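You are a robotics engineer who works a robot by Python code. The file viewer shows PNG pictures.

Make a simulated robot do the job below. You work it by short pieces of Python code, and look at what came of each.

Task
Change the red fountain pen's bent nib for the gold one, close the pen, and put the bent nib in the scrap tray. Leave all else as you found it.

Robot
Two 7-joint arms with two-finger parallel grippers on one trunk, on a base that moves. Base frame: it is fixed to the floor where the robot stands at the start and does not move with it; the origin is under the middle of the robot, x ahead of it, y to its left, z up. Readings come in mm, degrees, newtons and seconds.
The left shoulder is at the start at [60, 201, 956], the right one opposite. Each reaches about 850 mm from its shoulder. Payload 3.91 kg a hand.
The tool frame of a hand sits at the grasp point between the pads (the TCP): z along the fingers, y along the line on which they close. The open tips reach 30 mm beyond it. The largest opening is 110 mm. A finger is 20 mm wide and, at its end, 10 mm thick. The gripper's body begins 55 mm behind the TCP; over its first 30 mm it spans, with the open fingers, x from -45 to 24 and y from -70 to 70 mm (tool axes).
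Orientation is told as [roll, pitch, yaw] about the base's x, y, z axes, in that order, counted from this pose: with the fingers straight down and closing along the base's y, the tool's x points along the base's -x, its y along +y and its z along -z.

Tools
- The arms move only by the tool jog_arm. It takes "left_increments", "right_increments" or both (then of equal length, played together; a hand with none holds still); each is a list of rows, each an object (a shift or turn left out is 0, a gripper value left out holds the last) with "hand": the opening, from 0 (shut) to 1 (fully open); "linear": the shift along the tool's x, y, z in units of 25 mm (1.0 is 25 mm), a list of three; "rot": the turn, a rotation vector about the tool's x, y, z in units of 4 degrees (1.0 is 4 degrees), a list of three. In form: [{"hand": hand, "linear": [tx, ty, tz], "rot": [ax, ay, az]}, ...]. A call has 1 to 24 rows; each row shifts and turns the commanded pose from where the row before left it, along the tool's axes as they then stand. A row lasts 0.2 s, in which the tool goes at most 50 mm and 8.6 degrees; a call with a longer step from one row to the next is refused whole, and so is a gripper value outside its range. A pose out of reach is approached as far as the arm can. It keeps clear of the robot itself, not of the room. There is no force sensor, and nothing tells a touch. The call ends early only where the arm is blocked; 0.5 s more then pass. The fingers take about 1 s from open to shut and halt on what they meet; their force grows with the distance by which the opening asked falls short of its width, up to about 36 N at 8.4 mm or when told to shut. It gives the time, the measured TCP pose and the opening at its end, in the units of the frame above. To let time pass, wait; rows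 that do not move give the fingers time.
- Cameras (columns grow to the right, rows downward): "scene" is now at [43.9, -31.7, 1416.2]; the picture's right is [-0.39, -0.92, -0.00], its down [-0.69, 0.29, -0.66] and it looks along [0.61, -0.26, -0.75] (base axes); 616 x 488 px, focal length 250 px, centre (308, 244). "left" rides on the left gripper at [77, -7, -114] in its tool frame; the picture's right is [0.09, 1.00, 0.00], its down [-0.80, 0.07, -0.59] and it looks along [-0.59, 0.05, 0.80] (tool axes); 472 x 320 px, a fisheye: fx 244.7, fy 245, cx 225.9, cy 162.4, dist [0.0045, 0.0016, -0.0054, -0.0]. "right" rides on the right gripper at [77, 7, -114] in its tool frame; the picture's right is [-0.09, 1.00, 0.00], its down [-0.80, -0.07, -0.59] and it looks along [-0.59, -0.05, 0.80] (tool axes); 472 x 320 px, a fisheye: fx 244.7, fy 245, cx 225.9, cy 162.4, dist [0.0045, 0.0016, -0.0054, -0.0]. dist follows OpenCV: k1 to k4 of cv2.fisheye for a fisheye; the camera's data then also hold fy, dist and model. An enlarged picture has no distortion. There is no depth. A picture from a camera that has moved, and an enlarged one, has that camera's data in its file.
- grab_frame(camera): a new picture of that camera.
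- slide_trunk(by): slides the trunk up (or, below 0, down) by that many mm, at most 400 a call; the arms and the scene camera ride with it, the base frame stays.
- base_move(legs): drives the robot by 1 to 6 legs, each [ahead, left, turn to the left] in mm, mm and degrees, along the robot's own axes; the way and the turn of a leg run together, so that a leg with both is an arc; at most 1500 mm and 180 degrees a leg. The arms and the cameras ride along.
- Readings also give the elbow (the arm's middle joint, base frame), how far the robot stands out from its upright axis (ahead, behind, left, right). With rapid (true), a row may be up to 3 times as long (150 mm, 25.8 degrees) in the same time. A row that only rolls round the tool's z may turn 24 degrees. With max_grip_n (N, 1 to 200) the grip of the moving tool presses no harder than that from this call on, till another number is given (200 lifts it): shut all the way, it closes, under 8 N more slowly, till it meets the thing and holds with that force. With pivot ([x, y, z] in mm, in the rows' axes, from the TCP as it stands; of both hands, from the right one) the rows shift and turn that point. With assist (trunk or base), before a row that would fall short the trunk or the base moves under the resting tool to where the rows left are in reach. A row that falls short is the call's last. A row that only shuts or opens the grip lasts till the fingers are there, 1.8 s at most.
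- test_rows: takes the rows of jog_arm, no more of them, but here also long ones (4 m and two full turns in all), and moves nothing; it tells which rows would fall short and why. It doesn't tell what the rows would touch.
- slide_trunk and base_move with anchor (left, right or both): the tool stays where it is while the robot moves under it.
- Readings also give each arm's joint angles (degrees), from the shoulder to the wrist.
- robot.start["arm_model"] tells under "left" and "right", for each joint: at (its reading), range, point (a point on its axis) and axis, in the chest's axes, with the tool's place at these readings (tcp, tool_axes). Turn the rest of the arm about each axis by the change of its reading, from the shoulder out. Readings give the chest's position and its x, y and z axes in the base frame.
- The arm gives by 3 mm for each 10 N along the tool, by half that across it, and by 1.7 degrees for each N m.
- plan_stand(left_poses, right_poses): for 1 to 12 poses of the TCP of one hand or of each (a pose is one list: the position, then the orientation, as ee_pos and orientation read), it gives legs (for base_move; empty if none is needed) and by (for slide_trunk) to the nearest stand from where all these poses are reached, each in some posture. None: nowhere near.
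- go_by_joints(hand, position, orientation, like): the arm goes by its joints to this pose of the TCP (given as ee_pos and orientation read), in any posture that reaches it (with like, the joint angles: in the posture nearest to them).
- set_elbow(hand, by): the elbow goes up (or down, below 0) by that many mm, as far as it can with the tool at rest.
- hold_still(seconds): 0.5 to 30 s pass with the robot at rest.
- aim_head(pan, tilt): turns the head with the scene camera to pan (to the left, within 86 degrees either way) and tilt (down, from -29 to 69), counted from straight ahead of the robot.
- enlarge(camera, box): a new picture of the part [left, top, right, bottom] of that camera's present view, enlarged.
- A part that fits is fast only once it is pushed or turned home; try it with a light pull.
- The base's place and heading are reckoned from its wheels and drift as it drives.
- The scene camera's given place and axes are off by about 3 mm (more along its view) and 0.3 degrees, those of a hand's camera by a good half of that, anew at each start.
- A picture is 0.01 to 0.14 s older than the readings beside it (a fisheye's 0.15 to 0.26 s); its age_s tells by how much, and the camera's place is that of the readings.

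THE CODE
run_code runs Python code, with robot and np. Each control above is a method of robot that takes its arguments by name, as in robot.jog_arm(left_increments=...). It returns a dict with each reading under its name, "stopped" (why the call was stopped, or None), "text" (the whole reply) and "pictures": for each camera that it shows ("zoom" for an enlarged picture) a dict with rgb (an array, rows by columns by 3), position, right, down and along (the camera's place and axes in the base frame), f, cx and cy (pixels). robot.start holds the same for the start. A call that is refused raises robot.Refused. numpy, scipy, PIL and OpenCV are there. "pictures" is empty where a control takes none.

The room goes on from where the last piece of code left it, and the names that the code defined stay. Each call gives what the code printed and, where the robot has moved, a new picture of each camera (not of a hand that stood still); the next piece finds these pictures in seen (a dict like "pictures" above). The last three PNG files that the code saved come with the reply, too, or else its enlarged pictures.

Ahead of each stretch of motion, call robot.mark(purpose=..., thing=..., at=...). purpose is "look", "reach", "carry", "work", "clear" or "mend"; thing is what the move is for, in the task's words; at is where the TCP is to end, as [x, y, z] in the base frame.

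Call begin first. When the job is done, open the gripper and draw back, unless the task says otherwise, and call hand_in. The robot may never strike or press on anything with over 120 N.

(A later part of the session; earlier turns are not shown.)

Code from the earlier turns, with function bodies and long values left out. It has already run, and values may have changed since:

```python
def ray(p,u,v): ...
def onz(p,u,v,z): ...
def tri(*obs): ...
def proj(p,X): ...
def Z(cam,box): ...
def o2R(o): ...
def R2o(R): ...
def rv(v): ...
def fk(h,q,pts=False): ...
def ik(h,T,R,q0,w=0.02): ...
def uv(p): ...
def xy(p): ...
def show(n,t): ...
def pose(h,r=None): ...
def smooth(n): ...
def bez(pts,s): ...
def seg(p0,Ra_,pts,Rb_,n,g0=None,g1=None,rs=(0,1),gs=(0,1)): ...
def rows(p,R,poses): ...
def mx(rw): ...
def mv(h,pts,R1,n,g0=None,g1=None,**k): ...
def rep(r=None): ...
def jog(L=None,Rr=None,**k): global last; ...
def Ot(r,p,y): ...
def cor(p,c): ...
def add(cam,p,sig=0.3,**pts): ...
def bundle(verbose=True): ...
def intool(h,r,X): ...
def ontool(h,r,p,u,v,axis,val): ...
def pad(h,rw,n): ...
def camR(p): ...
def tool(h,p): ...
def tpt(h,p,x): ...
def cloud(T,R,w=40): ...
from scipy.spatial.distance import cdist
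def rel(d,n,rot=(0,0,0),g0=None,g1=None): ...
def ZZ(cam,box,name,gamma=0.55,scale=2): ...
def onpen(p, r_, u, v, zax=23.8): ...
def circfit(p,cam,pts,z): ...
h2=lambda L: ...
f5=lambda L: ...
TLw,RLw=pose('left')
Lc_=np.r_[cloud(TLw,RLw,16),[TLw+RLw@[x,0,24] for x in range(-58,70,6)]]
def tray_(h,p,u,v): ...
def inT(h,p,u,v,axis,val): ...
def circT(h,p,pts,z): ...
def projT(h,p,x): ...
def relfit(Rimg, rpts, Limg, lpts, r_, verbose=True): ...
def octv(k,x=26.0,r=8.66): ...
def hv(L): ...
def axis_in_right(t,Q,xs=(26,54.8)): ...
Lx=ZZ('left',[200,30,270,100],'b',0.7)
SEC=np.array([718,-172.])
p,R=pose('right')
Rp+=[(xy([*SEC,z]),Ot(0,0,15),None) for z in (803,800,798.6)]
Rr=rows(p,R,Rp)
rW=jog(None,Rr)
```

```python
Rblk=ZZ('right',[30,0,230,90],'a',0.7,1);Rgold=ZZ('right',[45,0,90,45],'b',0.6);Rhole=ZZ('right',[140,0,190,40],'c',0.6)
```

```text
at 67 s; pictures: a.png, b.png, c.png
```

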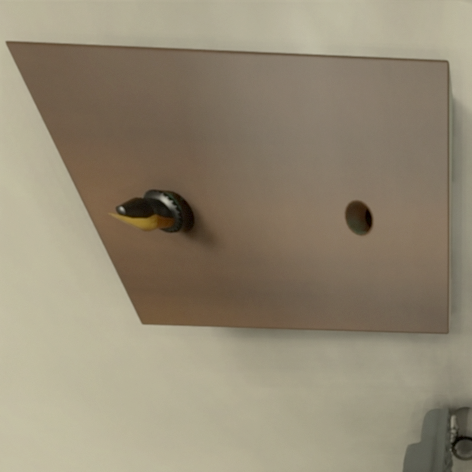

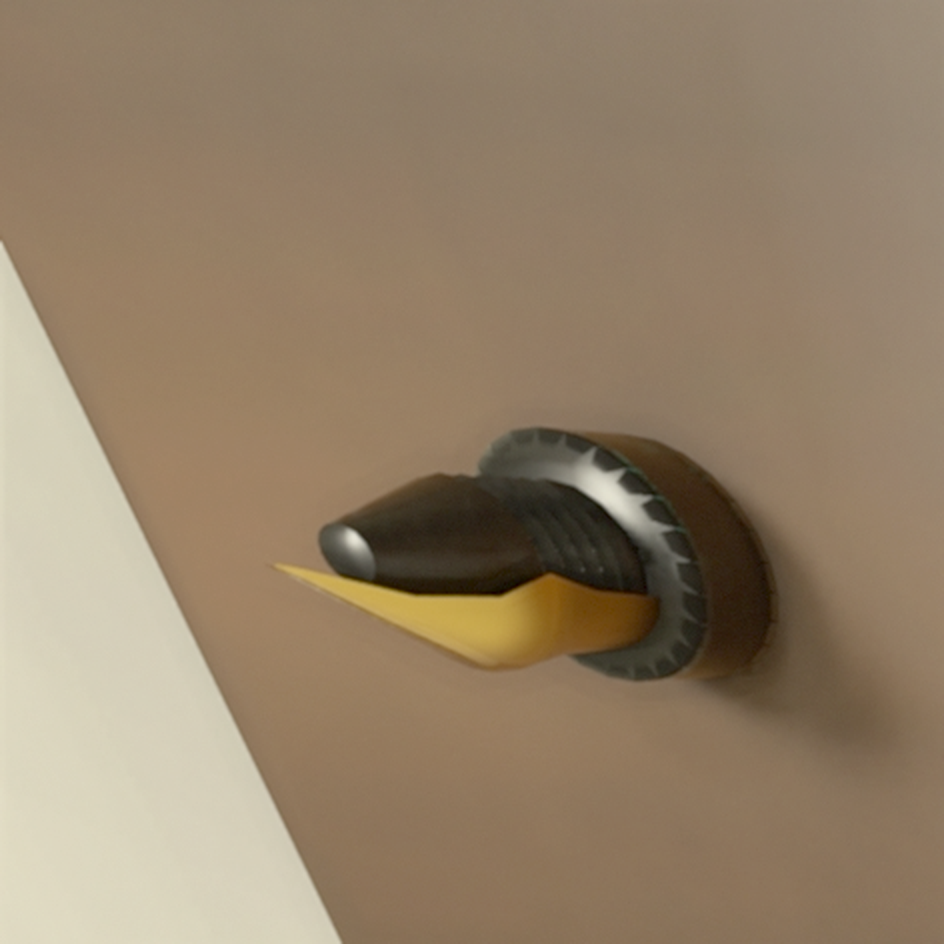

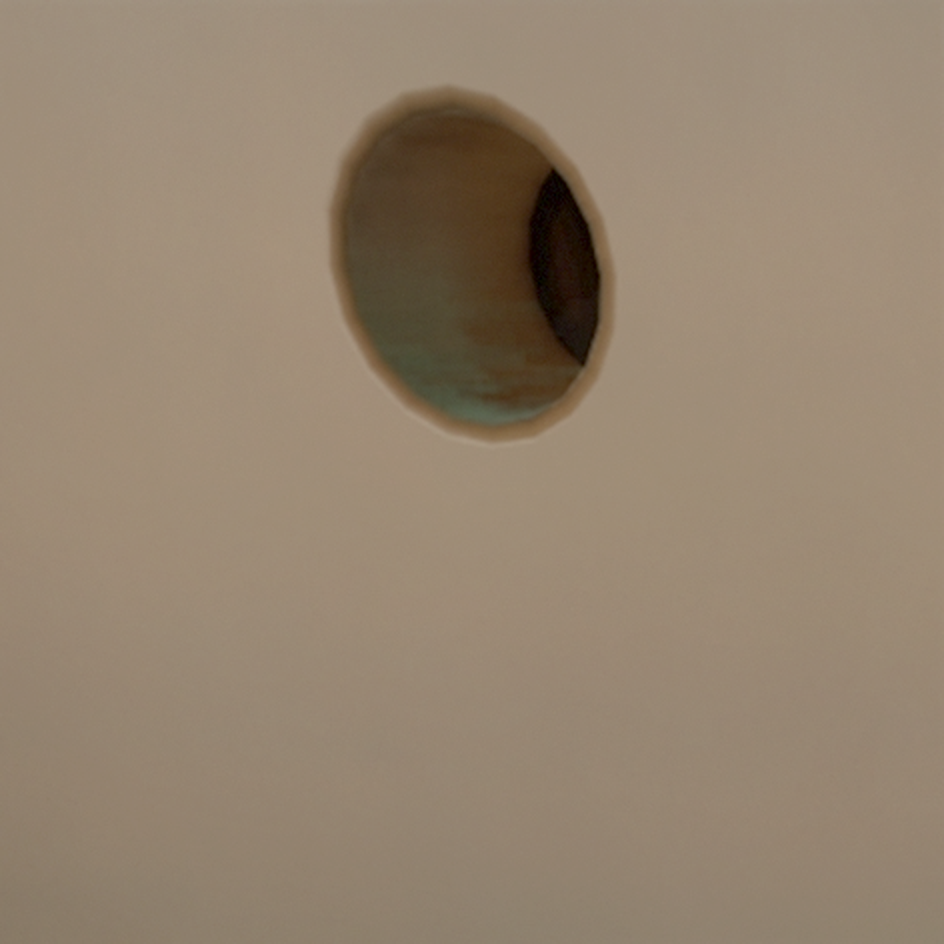

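```python
def TB(h,r_,x):
    T,R=pose(h,r_);return uv(T+R@np.array(x,float))
def onzr(h,r_,p,u,v,z):
    o,d=tray_(h,p,u,v);T,R=pose(h,r_);o=T+R@o;d=R@d;return uv(o+d*(z-o[2])/d[2])
def circ(X):
    X=np.array(X)[:,:2];A=np.c_[2*X,np.ones(len(X))];s=np.linalg.lstsq(A,(X**2).sum(1),rcond=None)[0];r=np.sqrt(s[2]+s[0]**2+s[1]**2)
    return s[:2],round(2*r,2),round(float(np.std(np.linalg.norm(X-s[:2],axis=1))),2)
for z in (786,788,790):
    C=[onzr('right',rW,Rblk,u,v,z) for u,v in [(6,41),(448,61),(448,333),(142,324)]]
    print(z,[c[:2] for c in C],[round(np.linalg.norm(C[i]-C[(i+1)%4]),2) for i in range(4)])
    print(' hole',circ([onzr('right',rW,Rhole,u,v,z) for u,v in h2([(440,103),(343,220),(385,365),(495,425),(598,300),(552,165)])]),circ([onzr('right',rW,Rhole,u,v,z) for u,v in h2([(448,86),(330,210),(378,378),(495,443),(615,290),(565,160)])]))
    for hh in (5,6,7): print(' collar',hh,circ([onzr('right',rW,Rgold,u,v,z+hh) for u,v in h2([(480,465),(530,429),(600,447),(675,510),(706,605),(690,660),(640,680),(580,660)])]))
    print(' base',circ([onzr('right',rW,Rgold,u,v,z) for u,v in h2([(660,445),(720,487),(762,550),(778,605),(760,655),(725,677)])]))
```

```text
786 [array([ 631.54, -296.91]), array([ 616.8, -197.5]), array([ 676.23, -188.58]), array([ 691.27, -288.27])] [np.float64(100.5), np.float64(60.09), np.float64(100.82), np.float64(60.35)]
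 hole (array([ 650.25, -217.89]), np.float64(7.38), 0.05) (array([ 650.28, -217.84]), np.float64(8.2), 0.05)
 collar 5 (array([ 657.8 , -268.46]), np.float64(9.4), 0.1)
 collar 6 (array([ 657.69, -267.79]), np.float64(9.32), 0.1)
 collar 7 (array([ 657.58, -267.12]), np.float64(9.24), 0.1)
 base (array([ 657.85, -268.15]), np.float64(9.17), 0.05)
788 [array([ 631.75, -295.17]), array([ 617.24, -197.35]), array([ 675.72, -188.58]), array([ 690.52, -286.67])] [np.float64(98.89), np.float64(59.13), np.float64(99.2), np.float64(59.38)]
 hole (array([ 650.15, -217.41]), np.float64(7.26), 0.04) (array([ 650.19, -217.37]), np.float64(8.07), 0.05)
 collar 5 (array([ 657.58, -267.12]), np.float64(9.24), 0.1)
 collar 6 (array([ 657.47, -266.45]), np.float64(9.16), 0.1)
 collar 7 (array([ 657.35, -265.78]), np.float64(9.09), 0.1)
 base (array([ 657.63, -266.87]), np.float64(9.02), 0.05)
790 [array([ 631.95, -293.43]), array([ 617.69, -197.21]), array([ 675.21, -188.57]), array([ 689.77, -285.07])] [np.float64(97.28), np.float64(58.17), np.float64(97.59), np.float64(58.41)]
 hole (array([ 650.06, -216.94]), np.float64(7.14), 0.04) (array([ 650.09, -216.9 ]), np.float64(7.93), 0.05)
 collar 5 (array([ 657.35, -265.78]), np.float64(9.09), 0.1)
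 collar 6 (array([ 657.24, -265.12]), np.float64(9.01), 0.1)
 collar 7 (array([ 657.13, -264.45]), np.float64(8.93), 0.09)
 base (array([ 657.42, -265.59]), np.float64(8.88), 0.05)
at 67 s; pictures: none, as the robot has not moved
```

```python
robot.mark(purpose='clear',thing='grip section of the pen',at=[float(x) for x in pose('right')[0]+[0,0,30]])
rX=jog(None,[{'hand':26/110},{}])
Rsec2=ZZ('right',[195,90,265,160],'a',0.7)
SECPLACE=pose('right')
```

```text
t 68.1 stopped None
left uv [627.47 -38.09 893.9 ] ori(t) [-128.4   89.9  -23.5] w 15.1 q [36.8, 39.7, 20.9, 124.7, 74.5, 60.8, 15.7]
right uv [ 719.13 -175.32  798.8 ] ori(t) [-0.1 -0.2 15.1] w 25.8 q [-20.0, 47.5, 0.6, 91.1, -25.1, 51.2, 22.9]
at 68 s; pictures: scene, right, a.png
```

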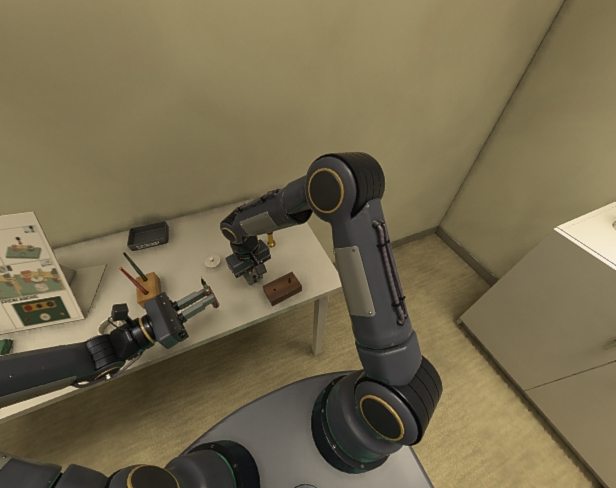

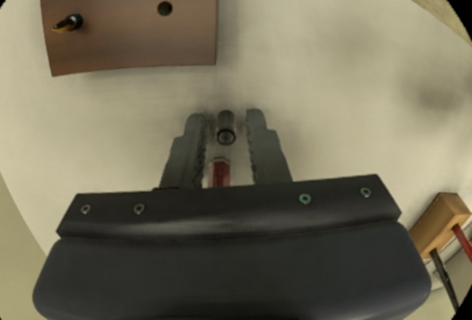

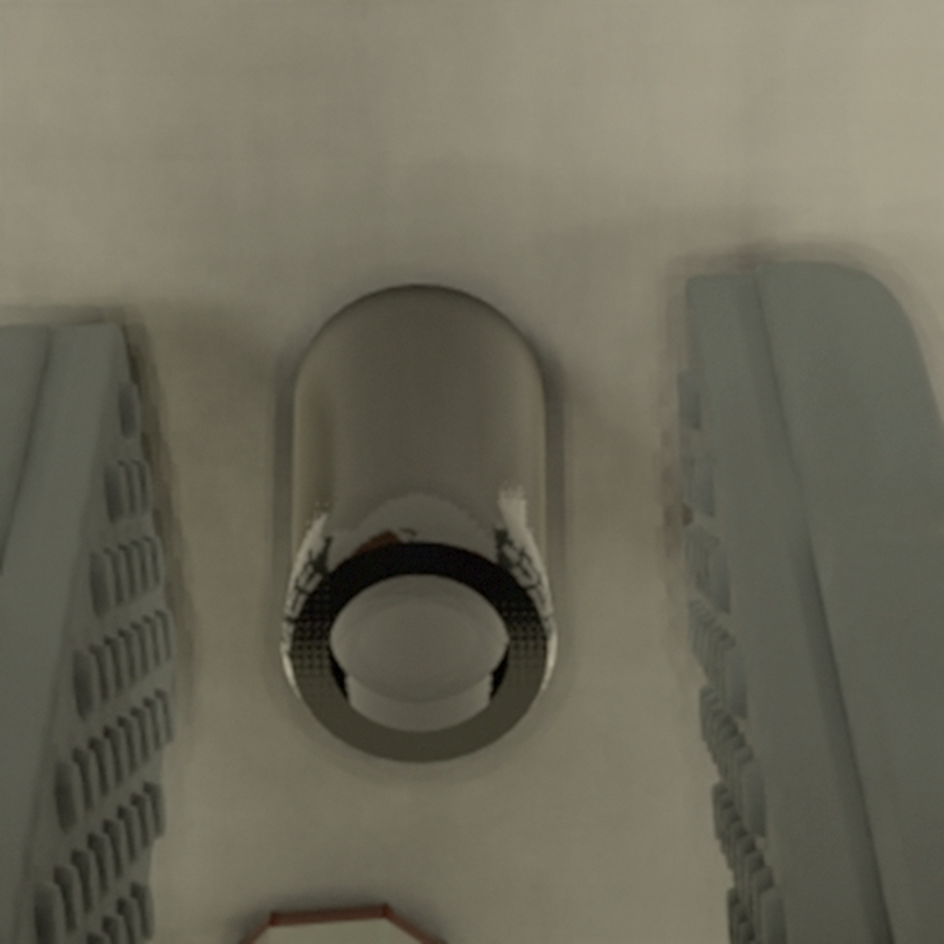

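```python
p,R=pose('right')
AX=np.array([634.6,-61.0])
Rp=[(p+[0,0,12],R,None)]+seg(p+[0,0,12],R,[xy([718,-174,1020]),xy([650,-85,1060]),xy([*AX,1030]),xy([*AX,1000])],Ot(0,0,15),12)+[(xy([*AX,z]),Ot(0,0,15),None) for z in (988,979,974)]
Rr=rows(p,R,Rp);print(mx(Rr))
print([int(cdist(Lc_,cloud(b_[0],b_[1],26)).min()) for b_ in Rp]);print([uv(b_[0]).round() for b_ in Rp])
```

```text
(np.float64(46.8), np.float64(0.0))
[51, 51, 54, 54, 76, 58, 46, 41, 38, 34, 31, 27, 24, 22, 22, 22]
[array([ 719., -175.,  811.]), array([ 718., -174.,  851.]), array([ 714., -168.,  898.]), array([ 705., -157.,  942.]), array([ 694., -142.,  980.]), array([ 680., -124., 1007.]), array([ 667., -105., 1023.]), array([ 655.,  -89., 1029.]), array([ 645.,  -76., 1028.]), array([ 639.,  -68., 1022.]), array([ 636.,  -63., 1014.]), array([ 635.,  -61., 1006.]), array([ 635.,  -61., 1000.]), array([635., -61., 988.]), array([635., -61., 979.]), array([635., -61., 974.])]
at 68 s; pictures: none, as the robot has not moved
```

```python
Rp=[(p+[0,0,8],R,None),(p+[0,0,26],R,None)]+seg(p+[0,0,26],R,[xy([718,-174,1020]),xy([650,-85,1060]),xy([*AX,1030]),xy([*AX,1000])],Ot(0,0,15),13)+[(xy([*AX,z]),Ot(0,0,15),None) for z in (990,981,975)]
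Rr=rows(p,R,Rp);print(mx(Rr))
robot.mark(purpose='reach',thing='bent nib',at=[float(x) for x in xy([*AX,970])])
rY=jog(None,Rr)
R1=ZZ('right',[195,70,265,140],'a',0.7);L1=ZZ('left',[200,30,280,110],'b',0.7)
```

```text
(np.float64(41.0), np.float64(0.0))
t 72.1 stopped None
left uv [627.49 -37.87 893.9 ] ori(t) [-135.2   89.9  -30.3] w 15.1 q [36.8, 39.7, 20.9, 124.7, 74.5, 60.8, 15.8]
right uv [633.69 -59.87 975.3 ] ori(t) [ 0.2  0.3 15. ] w 25.8 q [-39.2, 36.6, 6.6, 82.5, -18.3, 76.5, 36.7]
at 72 s; pictures: scene, right, left, a.png, b.png
```

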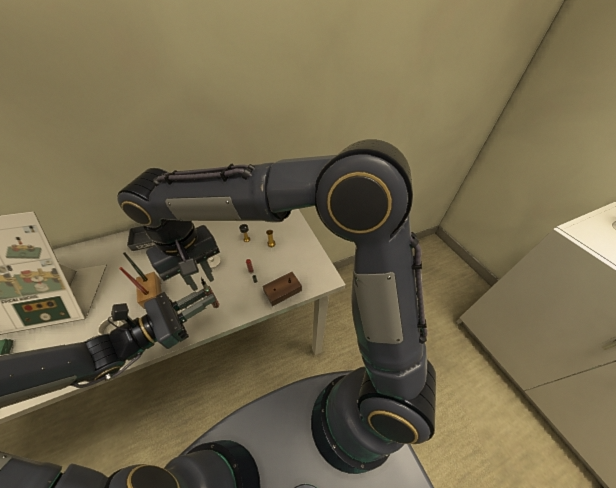

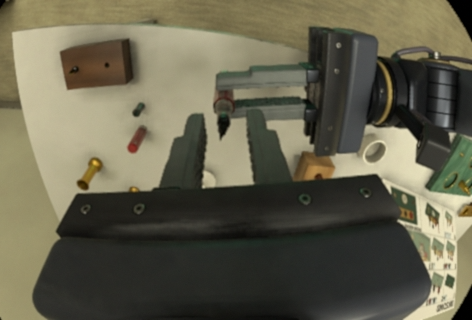

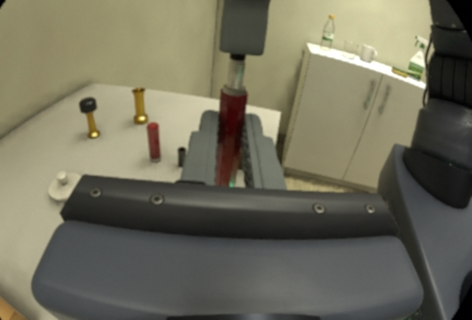

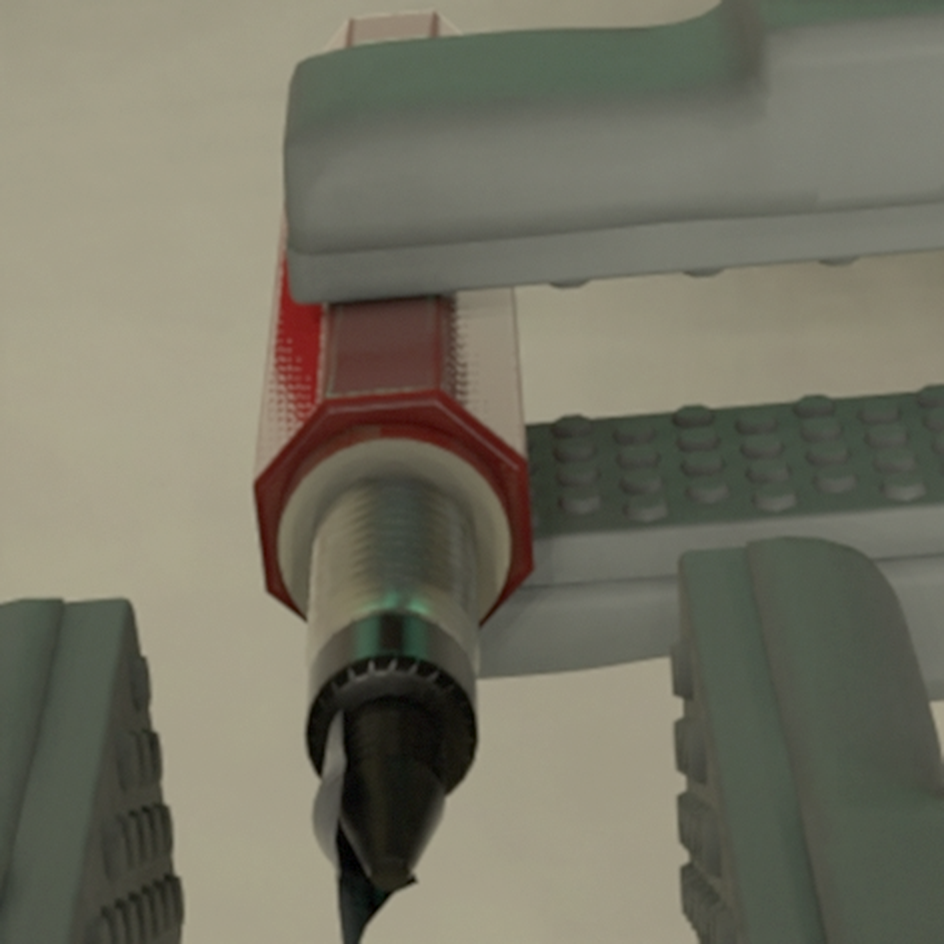

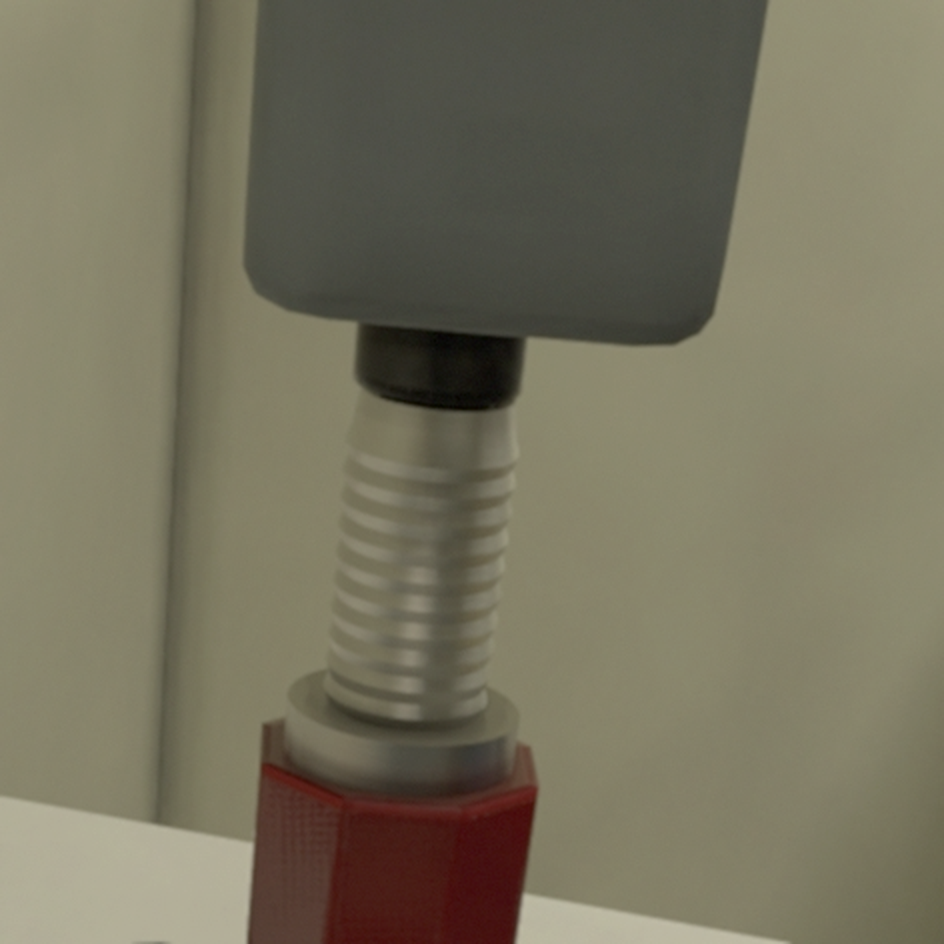

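```python
t,Q=relfit(R1,hv([(octv(2),266,590),(octv(1),255,486),(octv(0),323,397),(octv(7),439,389),(octv(6),526,462),(octv(5),533,568)]),L1,hv([([0,20.5,30],482,333)]),rY)
print(t,axis_in_right(t,Q,(26,45.5,52)))
print(circT('right',R1,h2([(307,735),(325,688),(392,657),(455,683),(478,735),(460,780),(318,772)]),(t[0]-52)))
```

```text
corr [ 1.6  -0.21 -0.33  0.04 -0.01  0.1 ] maxres 1.5981840698468899
[82.97 -0.64 22.63] [array([ 0.27, -1.45, 56.96]), array([ 0.37, -1.36, 37.47]), array([ 0.4 , -1.32, 30.97])]
(array([ 0.2 , -1.42]), np.float64(8.87), 0.03)
at 72 s; pictures: none, as the robot has not moved
```

```python
rZ=jog(None,rel([0.3,-1.4,6.6],2,g0=26,g1=16)+[{},{'hand':0}],max_grip_n=16)
R2_=ZZ('right',[195,70,265,140],'a',0.7);L2=ZZ('left',[200,30,280,110],'b',0.7)
```

```text
t 73.9 stopped None
left uv [628.84 -37.48 892.1 ] ori(t) [-105.   90.    0.] w 15.1 q [36.8, 39.7, 20.9, 124.6, 74.5, 60.7, 15.9]
right uv [634.14 -61.1  970.  ] ori(t) [ 0.1  0.1 15.2] w 7.6 q [-39.0, 36.7, 6.5, 83.3, -18.5, 75.4, 36.7]
at 74 s; pictures: scene, right, left, a.png, b.png
```

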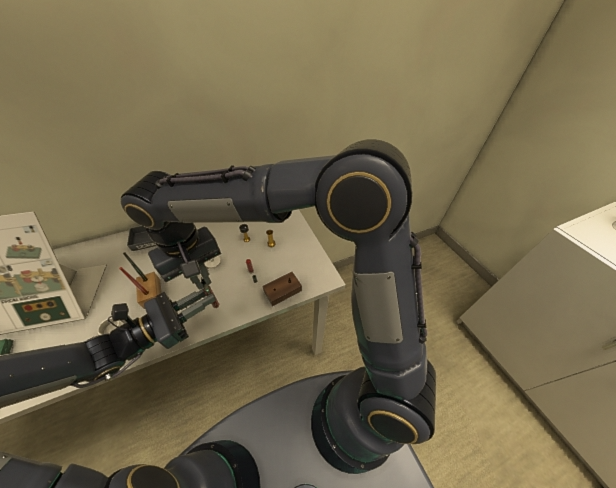

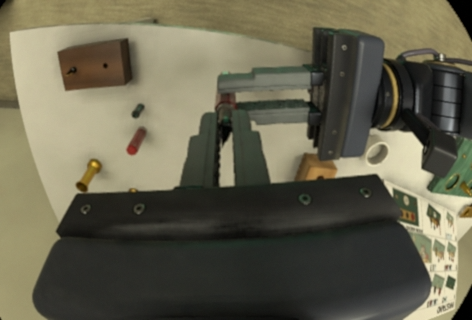

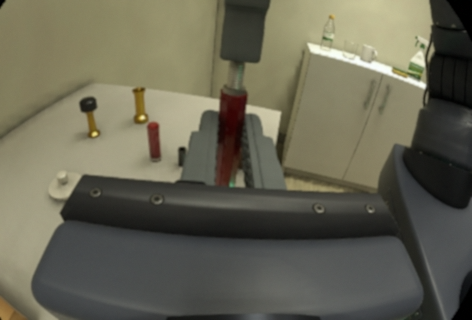

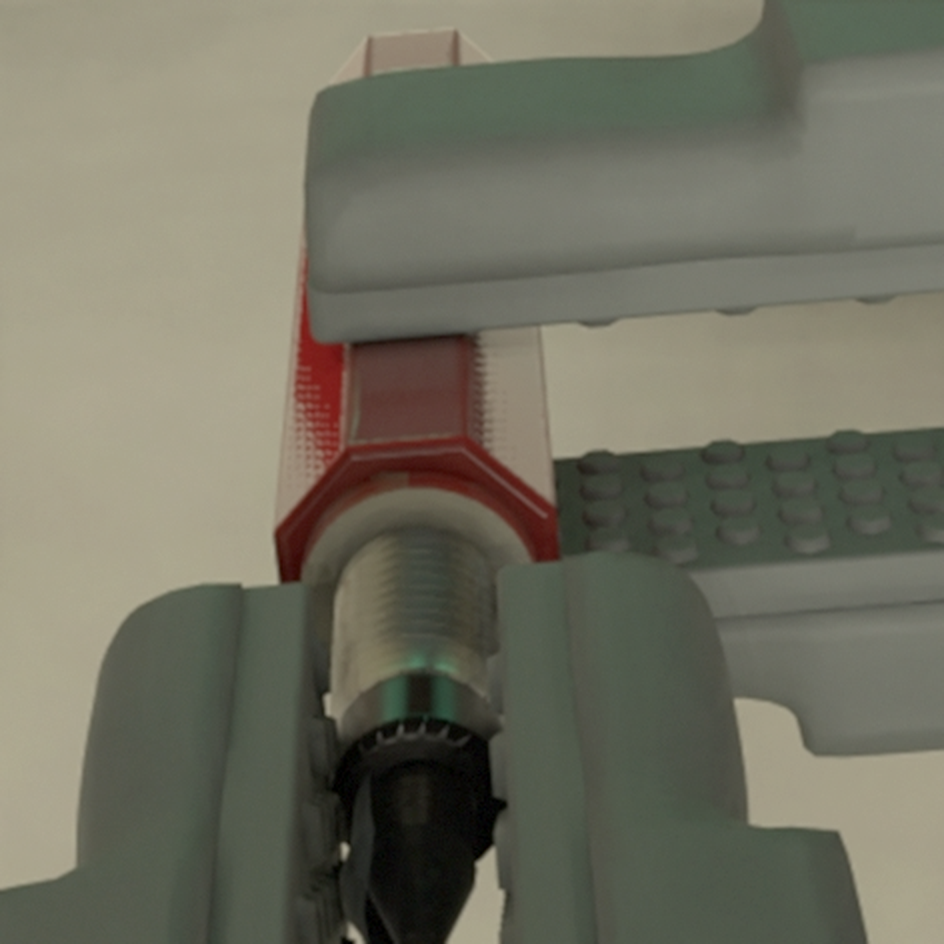

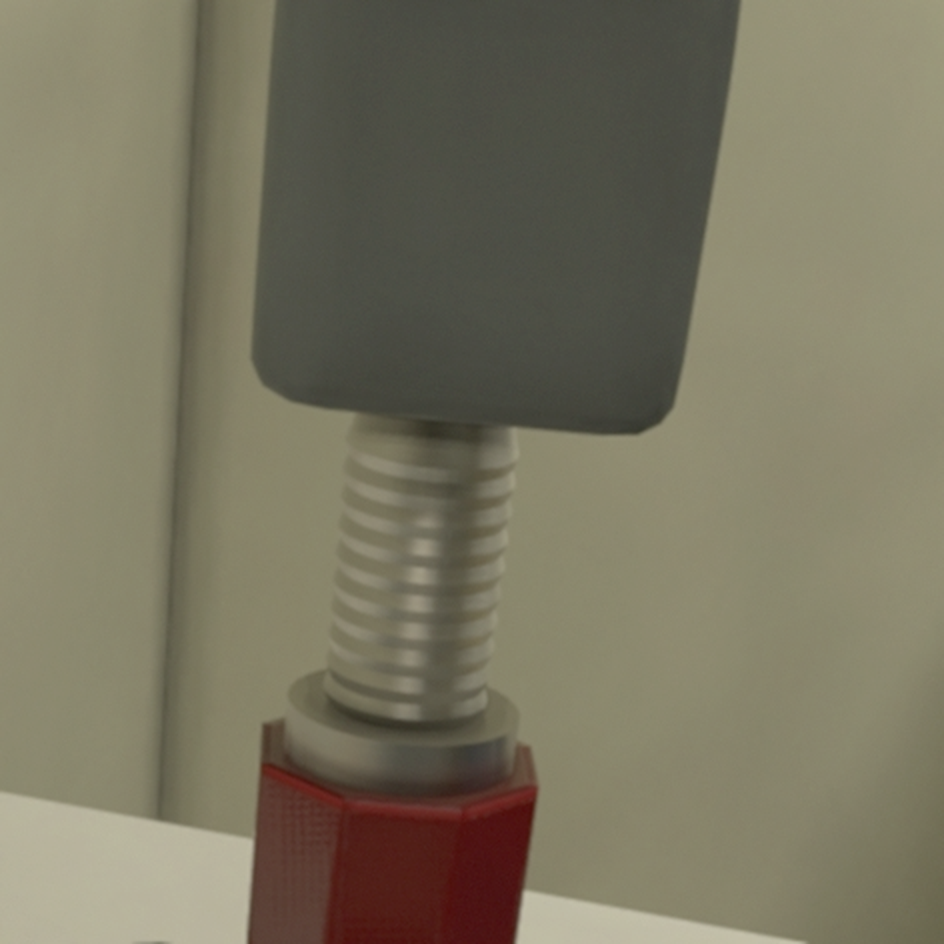

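```python
NIBPOSE=pose('right')
robot.mark(purpose='work',thing='bent nib',at=[float(x) for x in pose('right')[0]+[0,0,22]])
r1=jog(None,rel([0,0,-8],3))
R3=ZZ('right',[195,70,265,140],'a',0.7);L3=ZZ('left',[200,20,280,100],'b',0.7)
```

```text
t 74.9 stopped None
left uv [626.59 -37.13 895.4 ] ori(t) [-168.1   89.4  -63.2] w 15.1 q [36.9, 39.7, 21.1, 124.7, 74.6, 61.1, 15.8]
right uv [633.7  -61.04 975.7 ] ori(t) [ 0.1  0.1 15.2] w 8.2 q [-39.1, 36.3, 6.5, 82.8, -18.4, 76.4, 36.6]
at 75 s; pictures: scene, right, left, a.png, b.png
```

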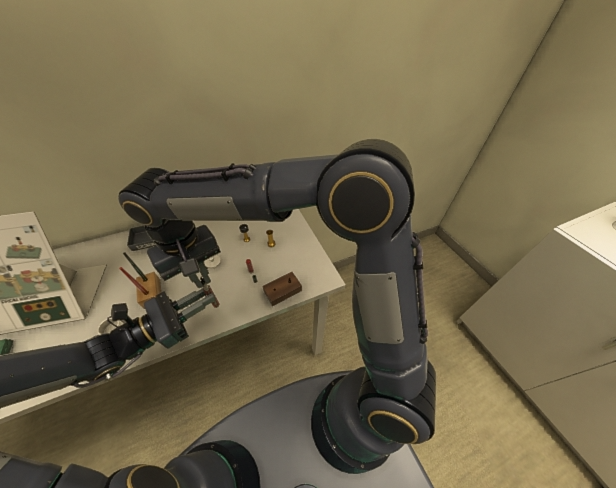

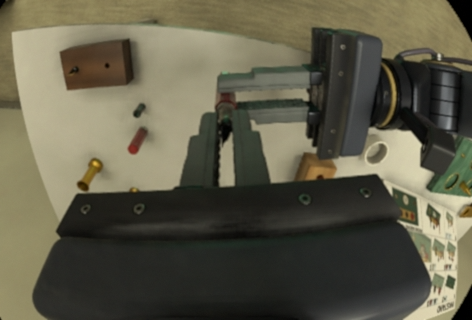

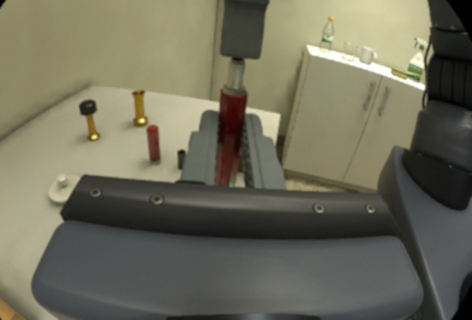

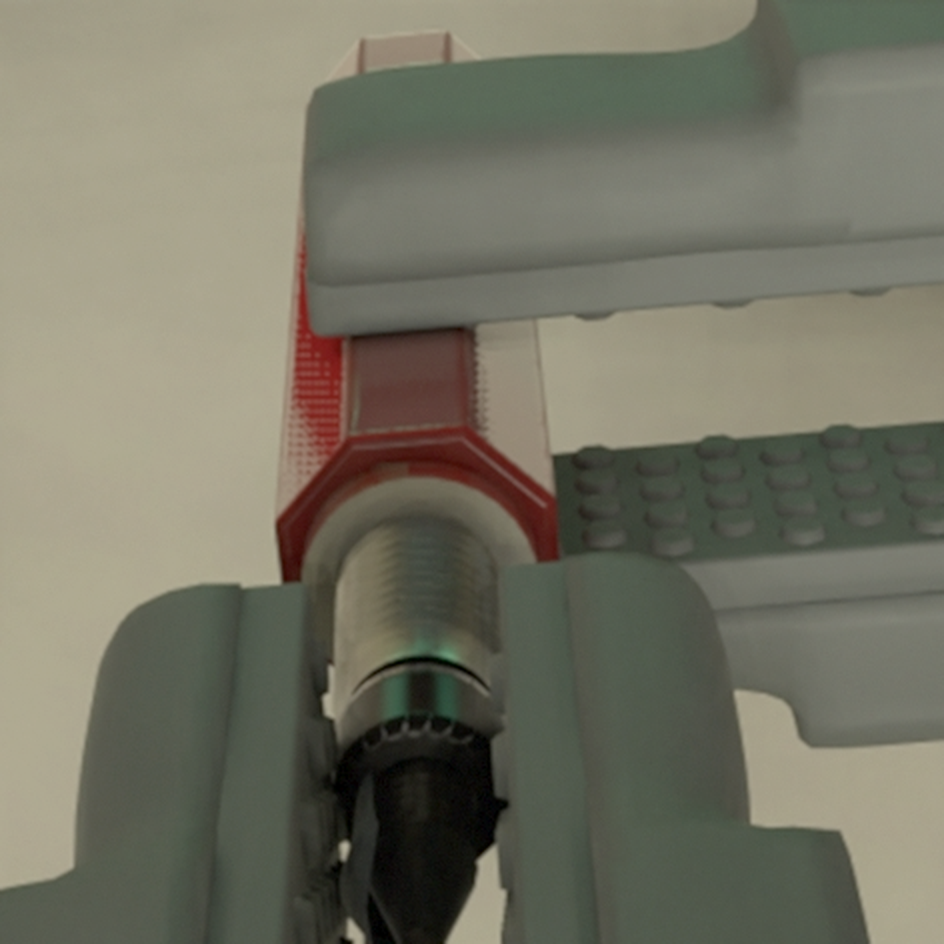

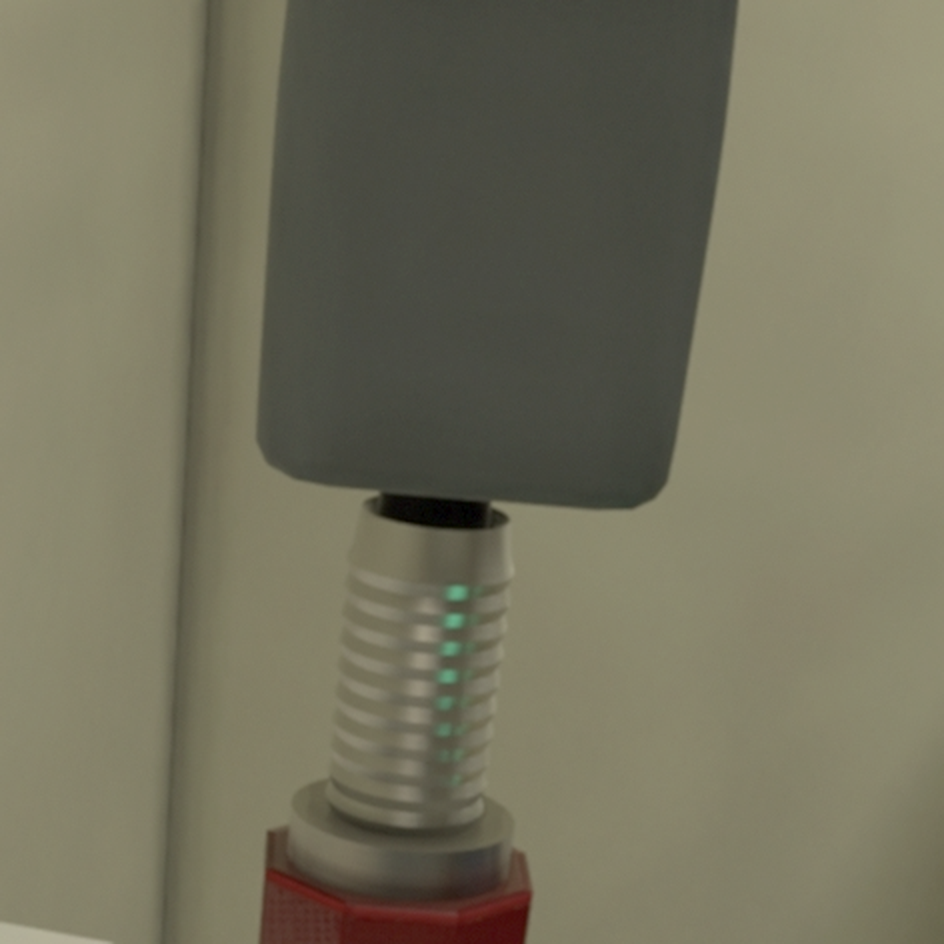

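```python
r2=jog(None,rel([0,0,-16],5))
R4=ZZ('right',[195,70,265,140],'a',0.7);L4=ZZ('left',[200,10,280,90],'b',0.7)
```

```text
t 76.2 stopped None
left uv [627.52 -37.65 893.  ] ori(t) [-104.9   90.     0. ] w 15.1 q [36.8, 39.7, 20.9, 124.7, 74.5, 60.8, 15.8]
right uv [634.35 -60.81 993.4 ] ori(t) [ 0.1  0.1 15.2] w 8.2 q [-39.7, 35.6, 6.8, 80.5, -18.0, 79.3, 36.4]
at 76 s; pictures: scene, right, left, a.png, b.png
```

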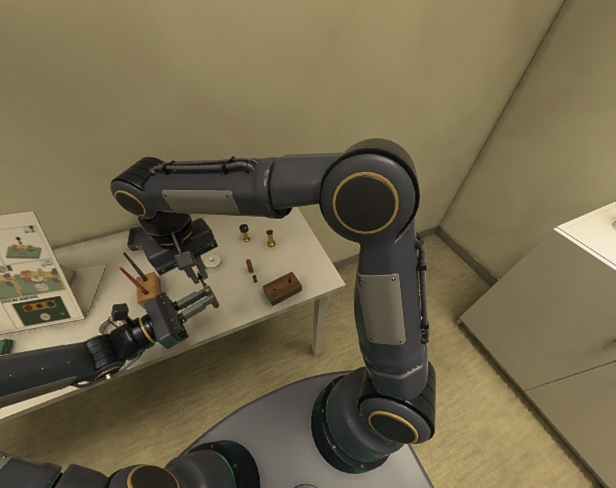

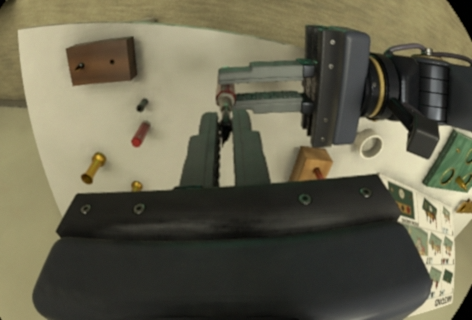

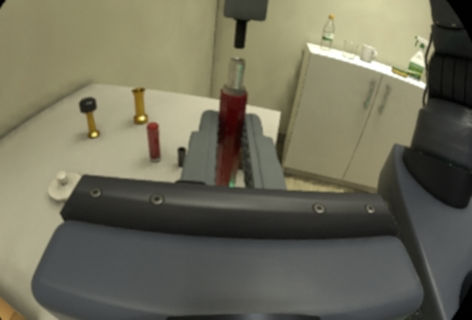

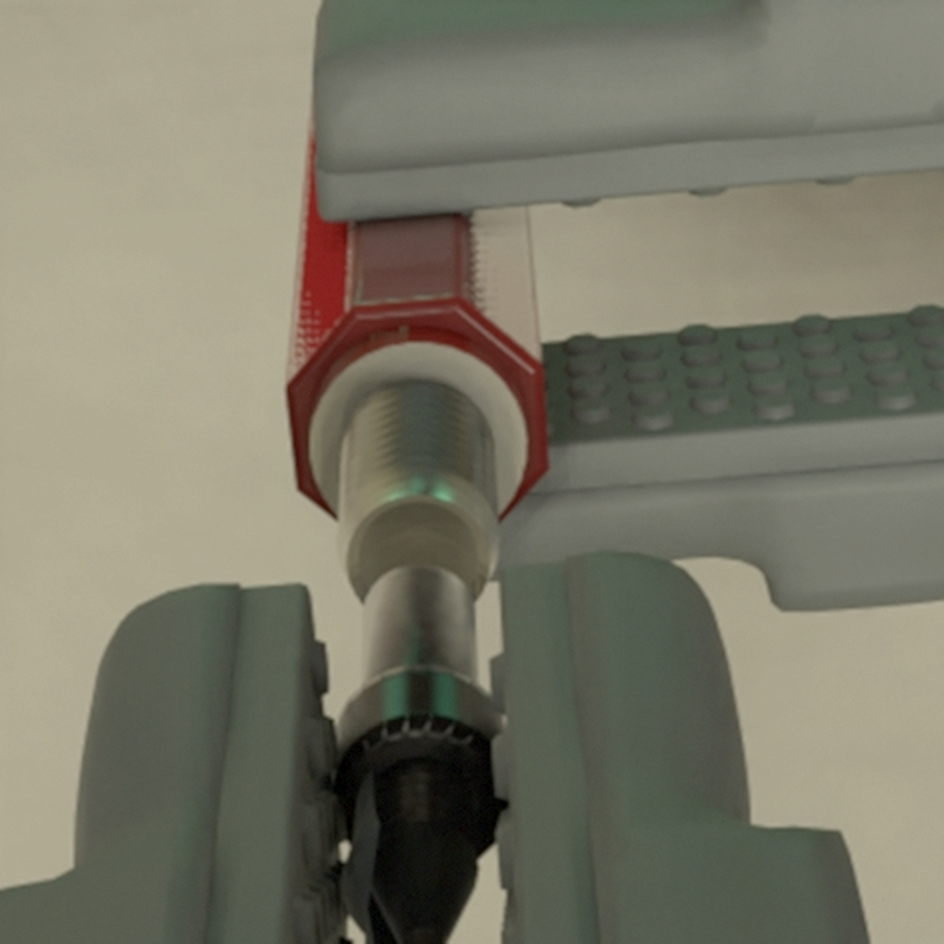

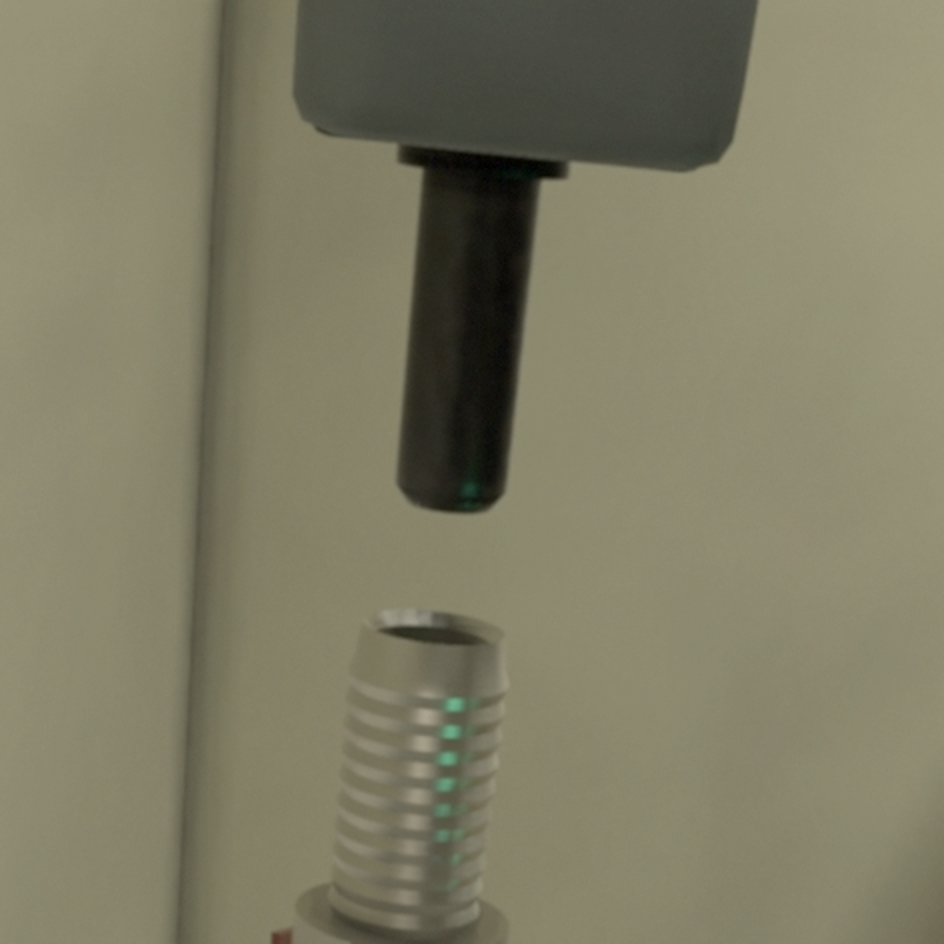

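```python
for n,(u,v) in dict(colBL=(398,161),colBR=(569,176),stTL=(422,170),stTR=(539,182),stBL=(397,483),stBR=(507,492),endL=(411,503),endR=(493,509),mouthL=(364,620),mouthR=(504,634)).items(): print(n,onpen(L4,0,u/2,v/2))
t,Q=relfit(R4,hv([(octv(2),298,489),(octv(1),287,388),(octv(0),353,305),(octv(7),466,296),(octv(6),543,366),(octv(5),549,468)]),L4,hv([([0,12,30],510,152)]),r2)
print(t,axis_in_right(t,Q,(26,45.5,52)))
for z in (47,48): print('stem end',z,[inT('right',R4,u/2,v/2,2,z) for u,v in [(364,605),(473,600),(418,565)]])
print('mouth',circT('right',R4,h2([(347,560),(365,520),(418,499),(470,518),(489,558),(478,598),(362,600)]),t[0]-45.5))
A_=onpen(L4,0,452/2,506/2);print('stem end in right',Q.T@(A_-t))
A_=onpen(L4,0,483/2,168/2);print('collar bottom in right',Q.T@(A_-t))
```

```text
colBL [67.99 -4.7  23.8 ]
colBR [68.13  4.19 23.8 ]
stTL [67.72 -3.42 23.8 ]
stTR [67.74  2.68 23.8 ]
stBL [53.11 -3.1  23.8 ]
stBR [53.2   3.05 23.8 ]
endL [52.18 -2.22 23.8 ]
endR [52.28  2.39 23.8 ]
mouthL [45.89 -4.21 23.8 ]
mouthR [45.85  3.9  23.8 ]
corr [-1.11  0.62 -0.15 -0.03 -0.06 -0.15] maxres 1.5046047274622036
[99.29 -0.03 23.99] [array([-0.39, -0.01, 73.29]), array([-0.3 ,  0.04, 53.79]), array([-0.27,  0.06, 47.29])]
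stem end 47 [array([ 0.11, -3.12, 47.  ]), array([-0.11,  3.01, 47.  ]), array([ 2.26,  0.11, 47.  ])]
stem end 48 [array([-0.35, -3.18, 48.  ]), array([-0.58,  2.99, 48.  ]), array([ 1.81,  0.07, 48.  ])]
mouth (array([-0.77, -0.11]), np.float64(8.17), 0.05)
stem end in right [-0.09  0.06 47.06]
collar bottom in right [-0.4   0.1  31.21]
at 76 s; pictures: none, as the robot has not moved
```

```python
HOLE=np.array([650.1,-217.2])
p,R=pose('right')
Rp=seg(p,R,[xy([638,-100,1010]),xy([650,-217,990]),xy([*HOLE,900]),xy([*HOLE,852])],Ot(0,0,15),11)+[(xy([*HOLE,z]),Ot(0,0,15),None) for z in (845,841)]
Rr=rows(p,R,Rp);print(mx(Rr))
Lc2=np.r_[cloud(TLw,RLw,16),[TLw+RLw@[x,0,24] for x in range(-58,46,3)]]
print([int(cdist(Lc2,np.r_[cloud(b_[0],b_[1],9),[b_[0]-[0,0,47]]]).min()) for b_ in Rp])
robot.mark(purpose='carry',thing='bent nib',at=[float(x) for x in xy([*HOLE,821])])
r3=jog(None,Rr)
R5=ZZ('right',[195,75,265,145],'a',0.7);R6=ZZ('right',[100,55,290,175],'b',0.7);S5=ZZ('scene',[258,265,308,305],'c',0.7)
```

```text
(np.float64(30.4), np.float64(0.0))
[15, 30, 46, 67, 90, 90, 83, 80, 80, 77, 74, 73, 73]
t 79.1 stopped None
left uv [627.62 -37.93 893.  ] ori(t) [-124.9   89.9  -19.9] w 15.1 q [36.8, 39.7, 20.9, 124.7, 74.5, 60.8, 15.8]
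right uv [ 649.5  -215.88  841.4 ] ori(t) [ 0.1  0.1 15.2] w 8.2 q [-20.9, 32.2, -0.8, 107.1, -24.0, 50.4, 22.1]
at 79 s; pictures: scene, right, left, a.png, b.png, c.png
```

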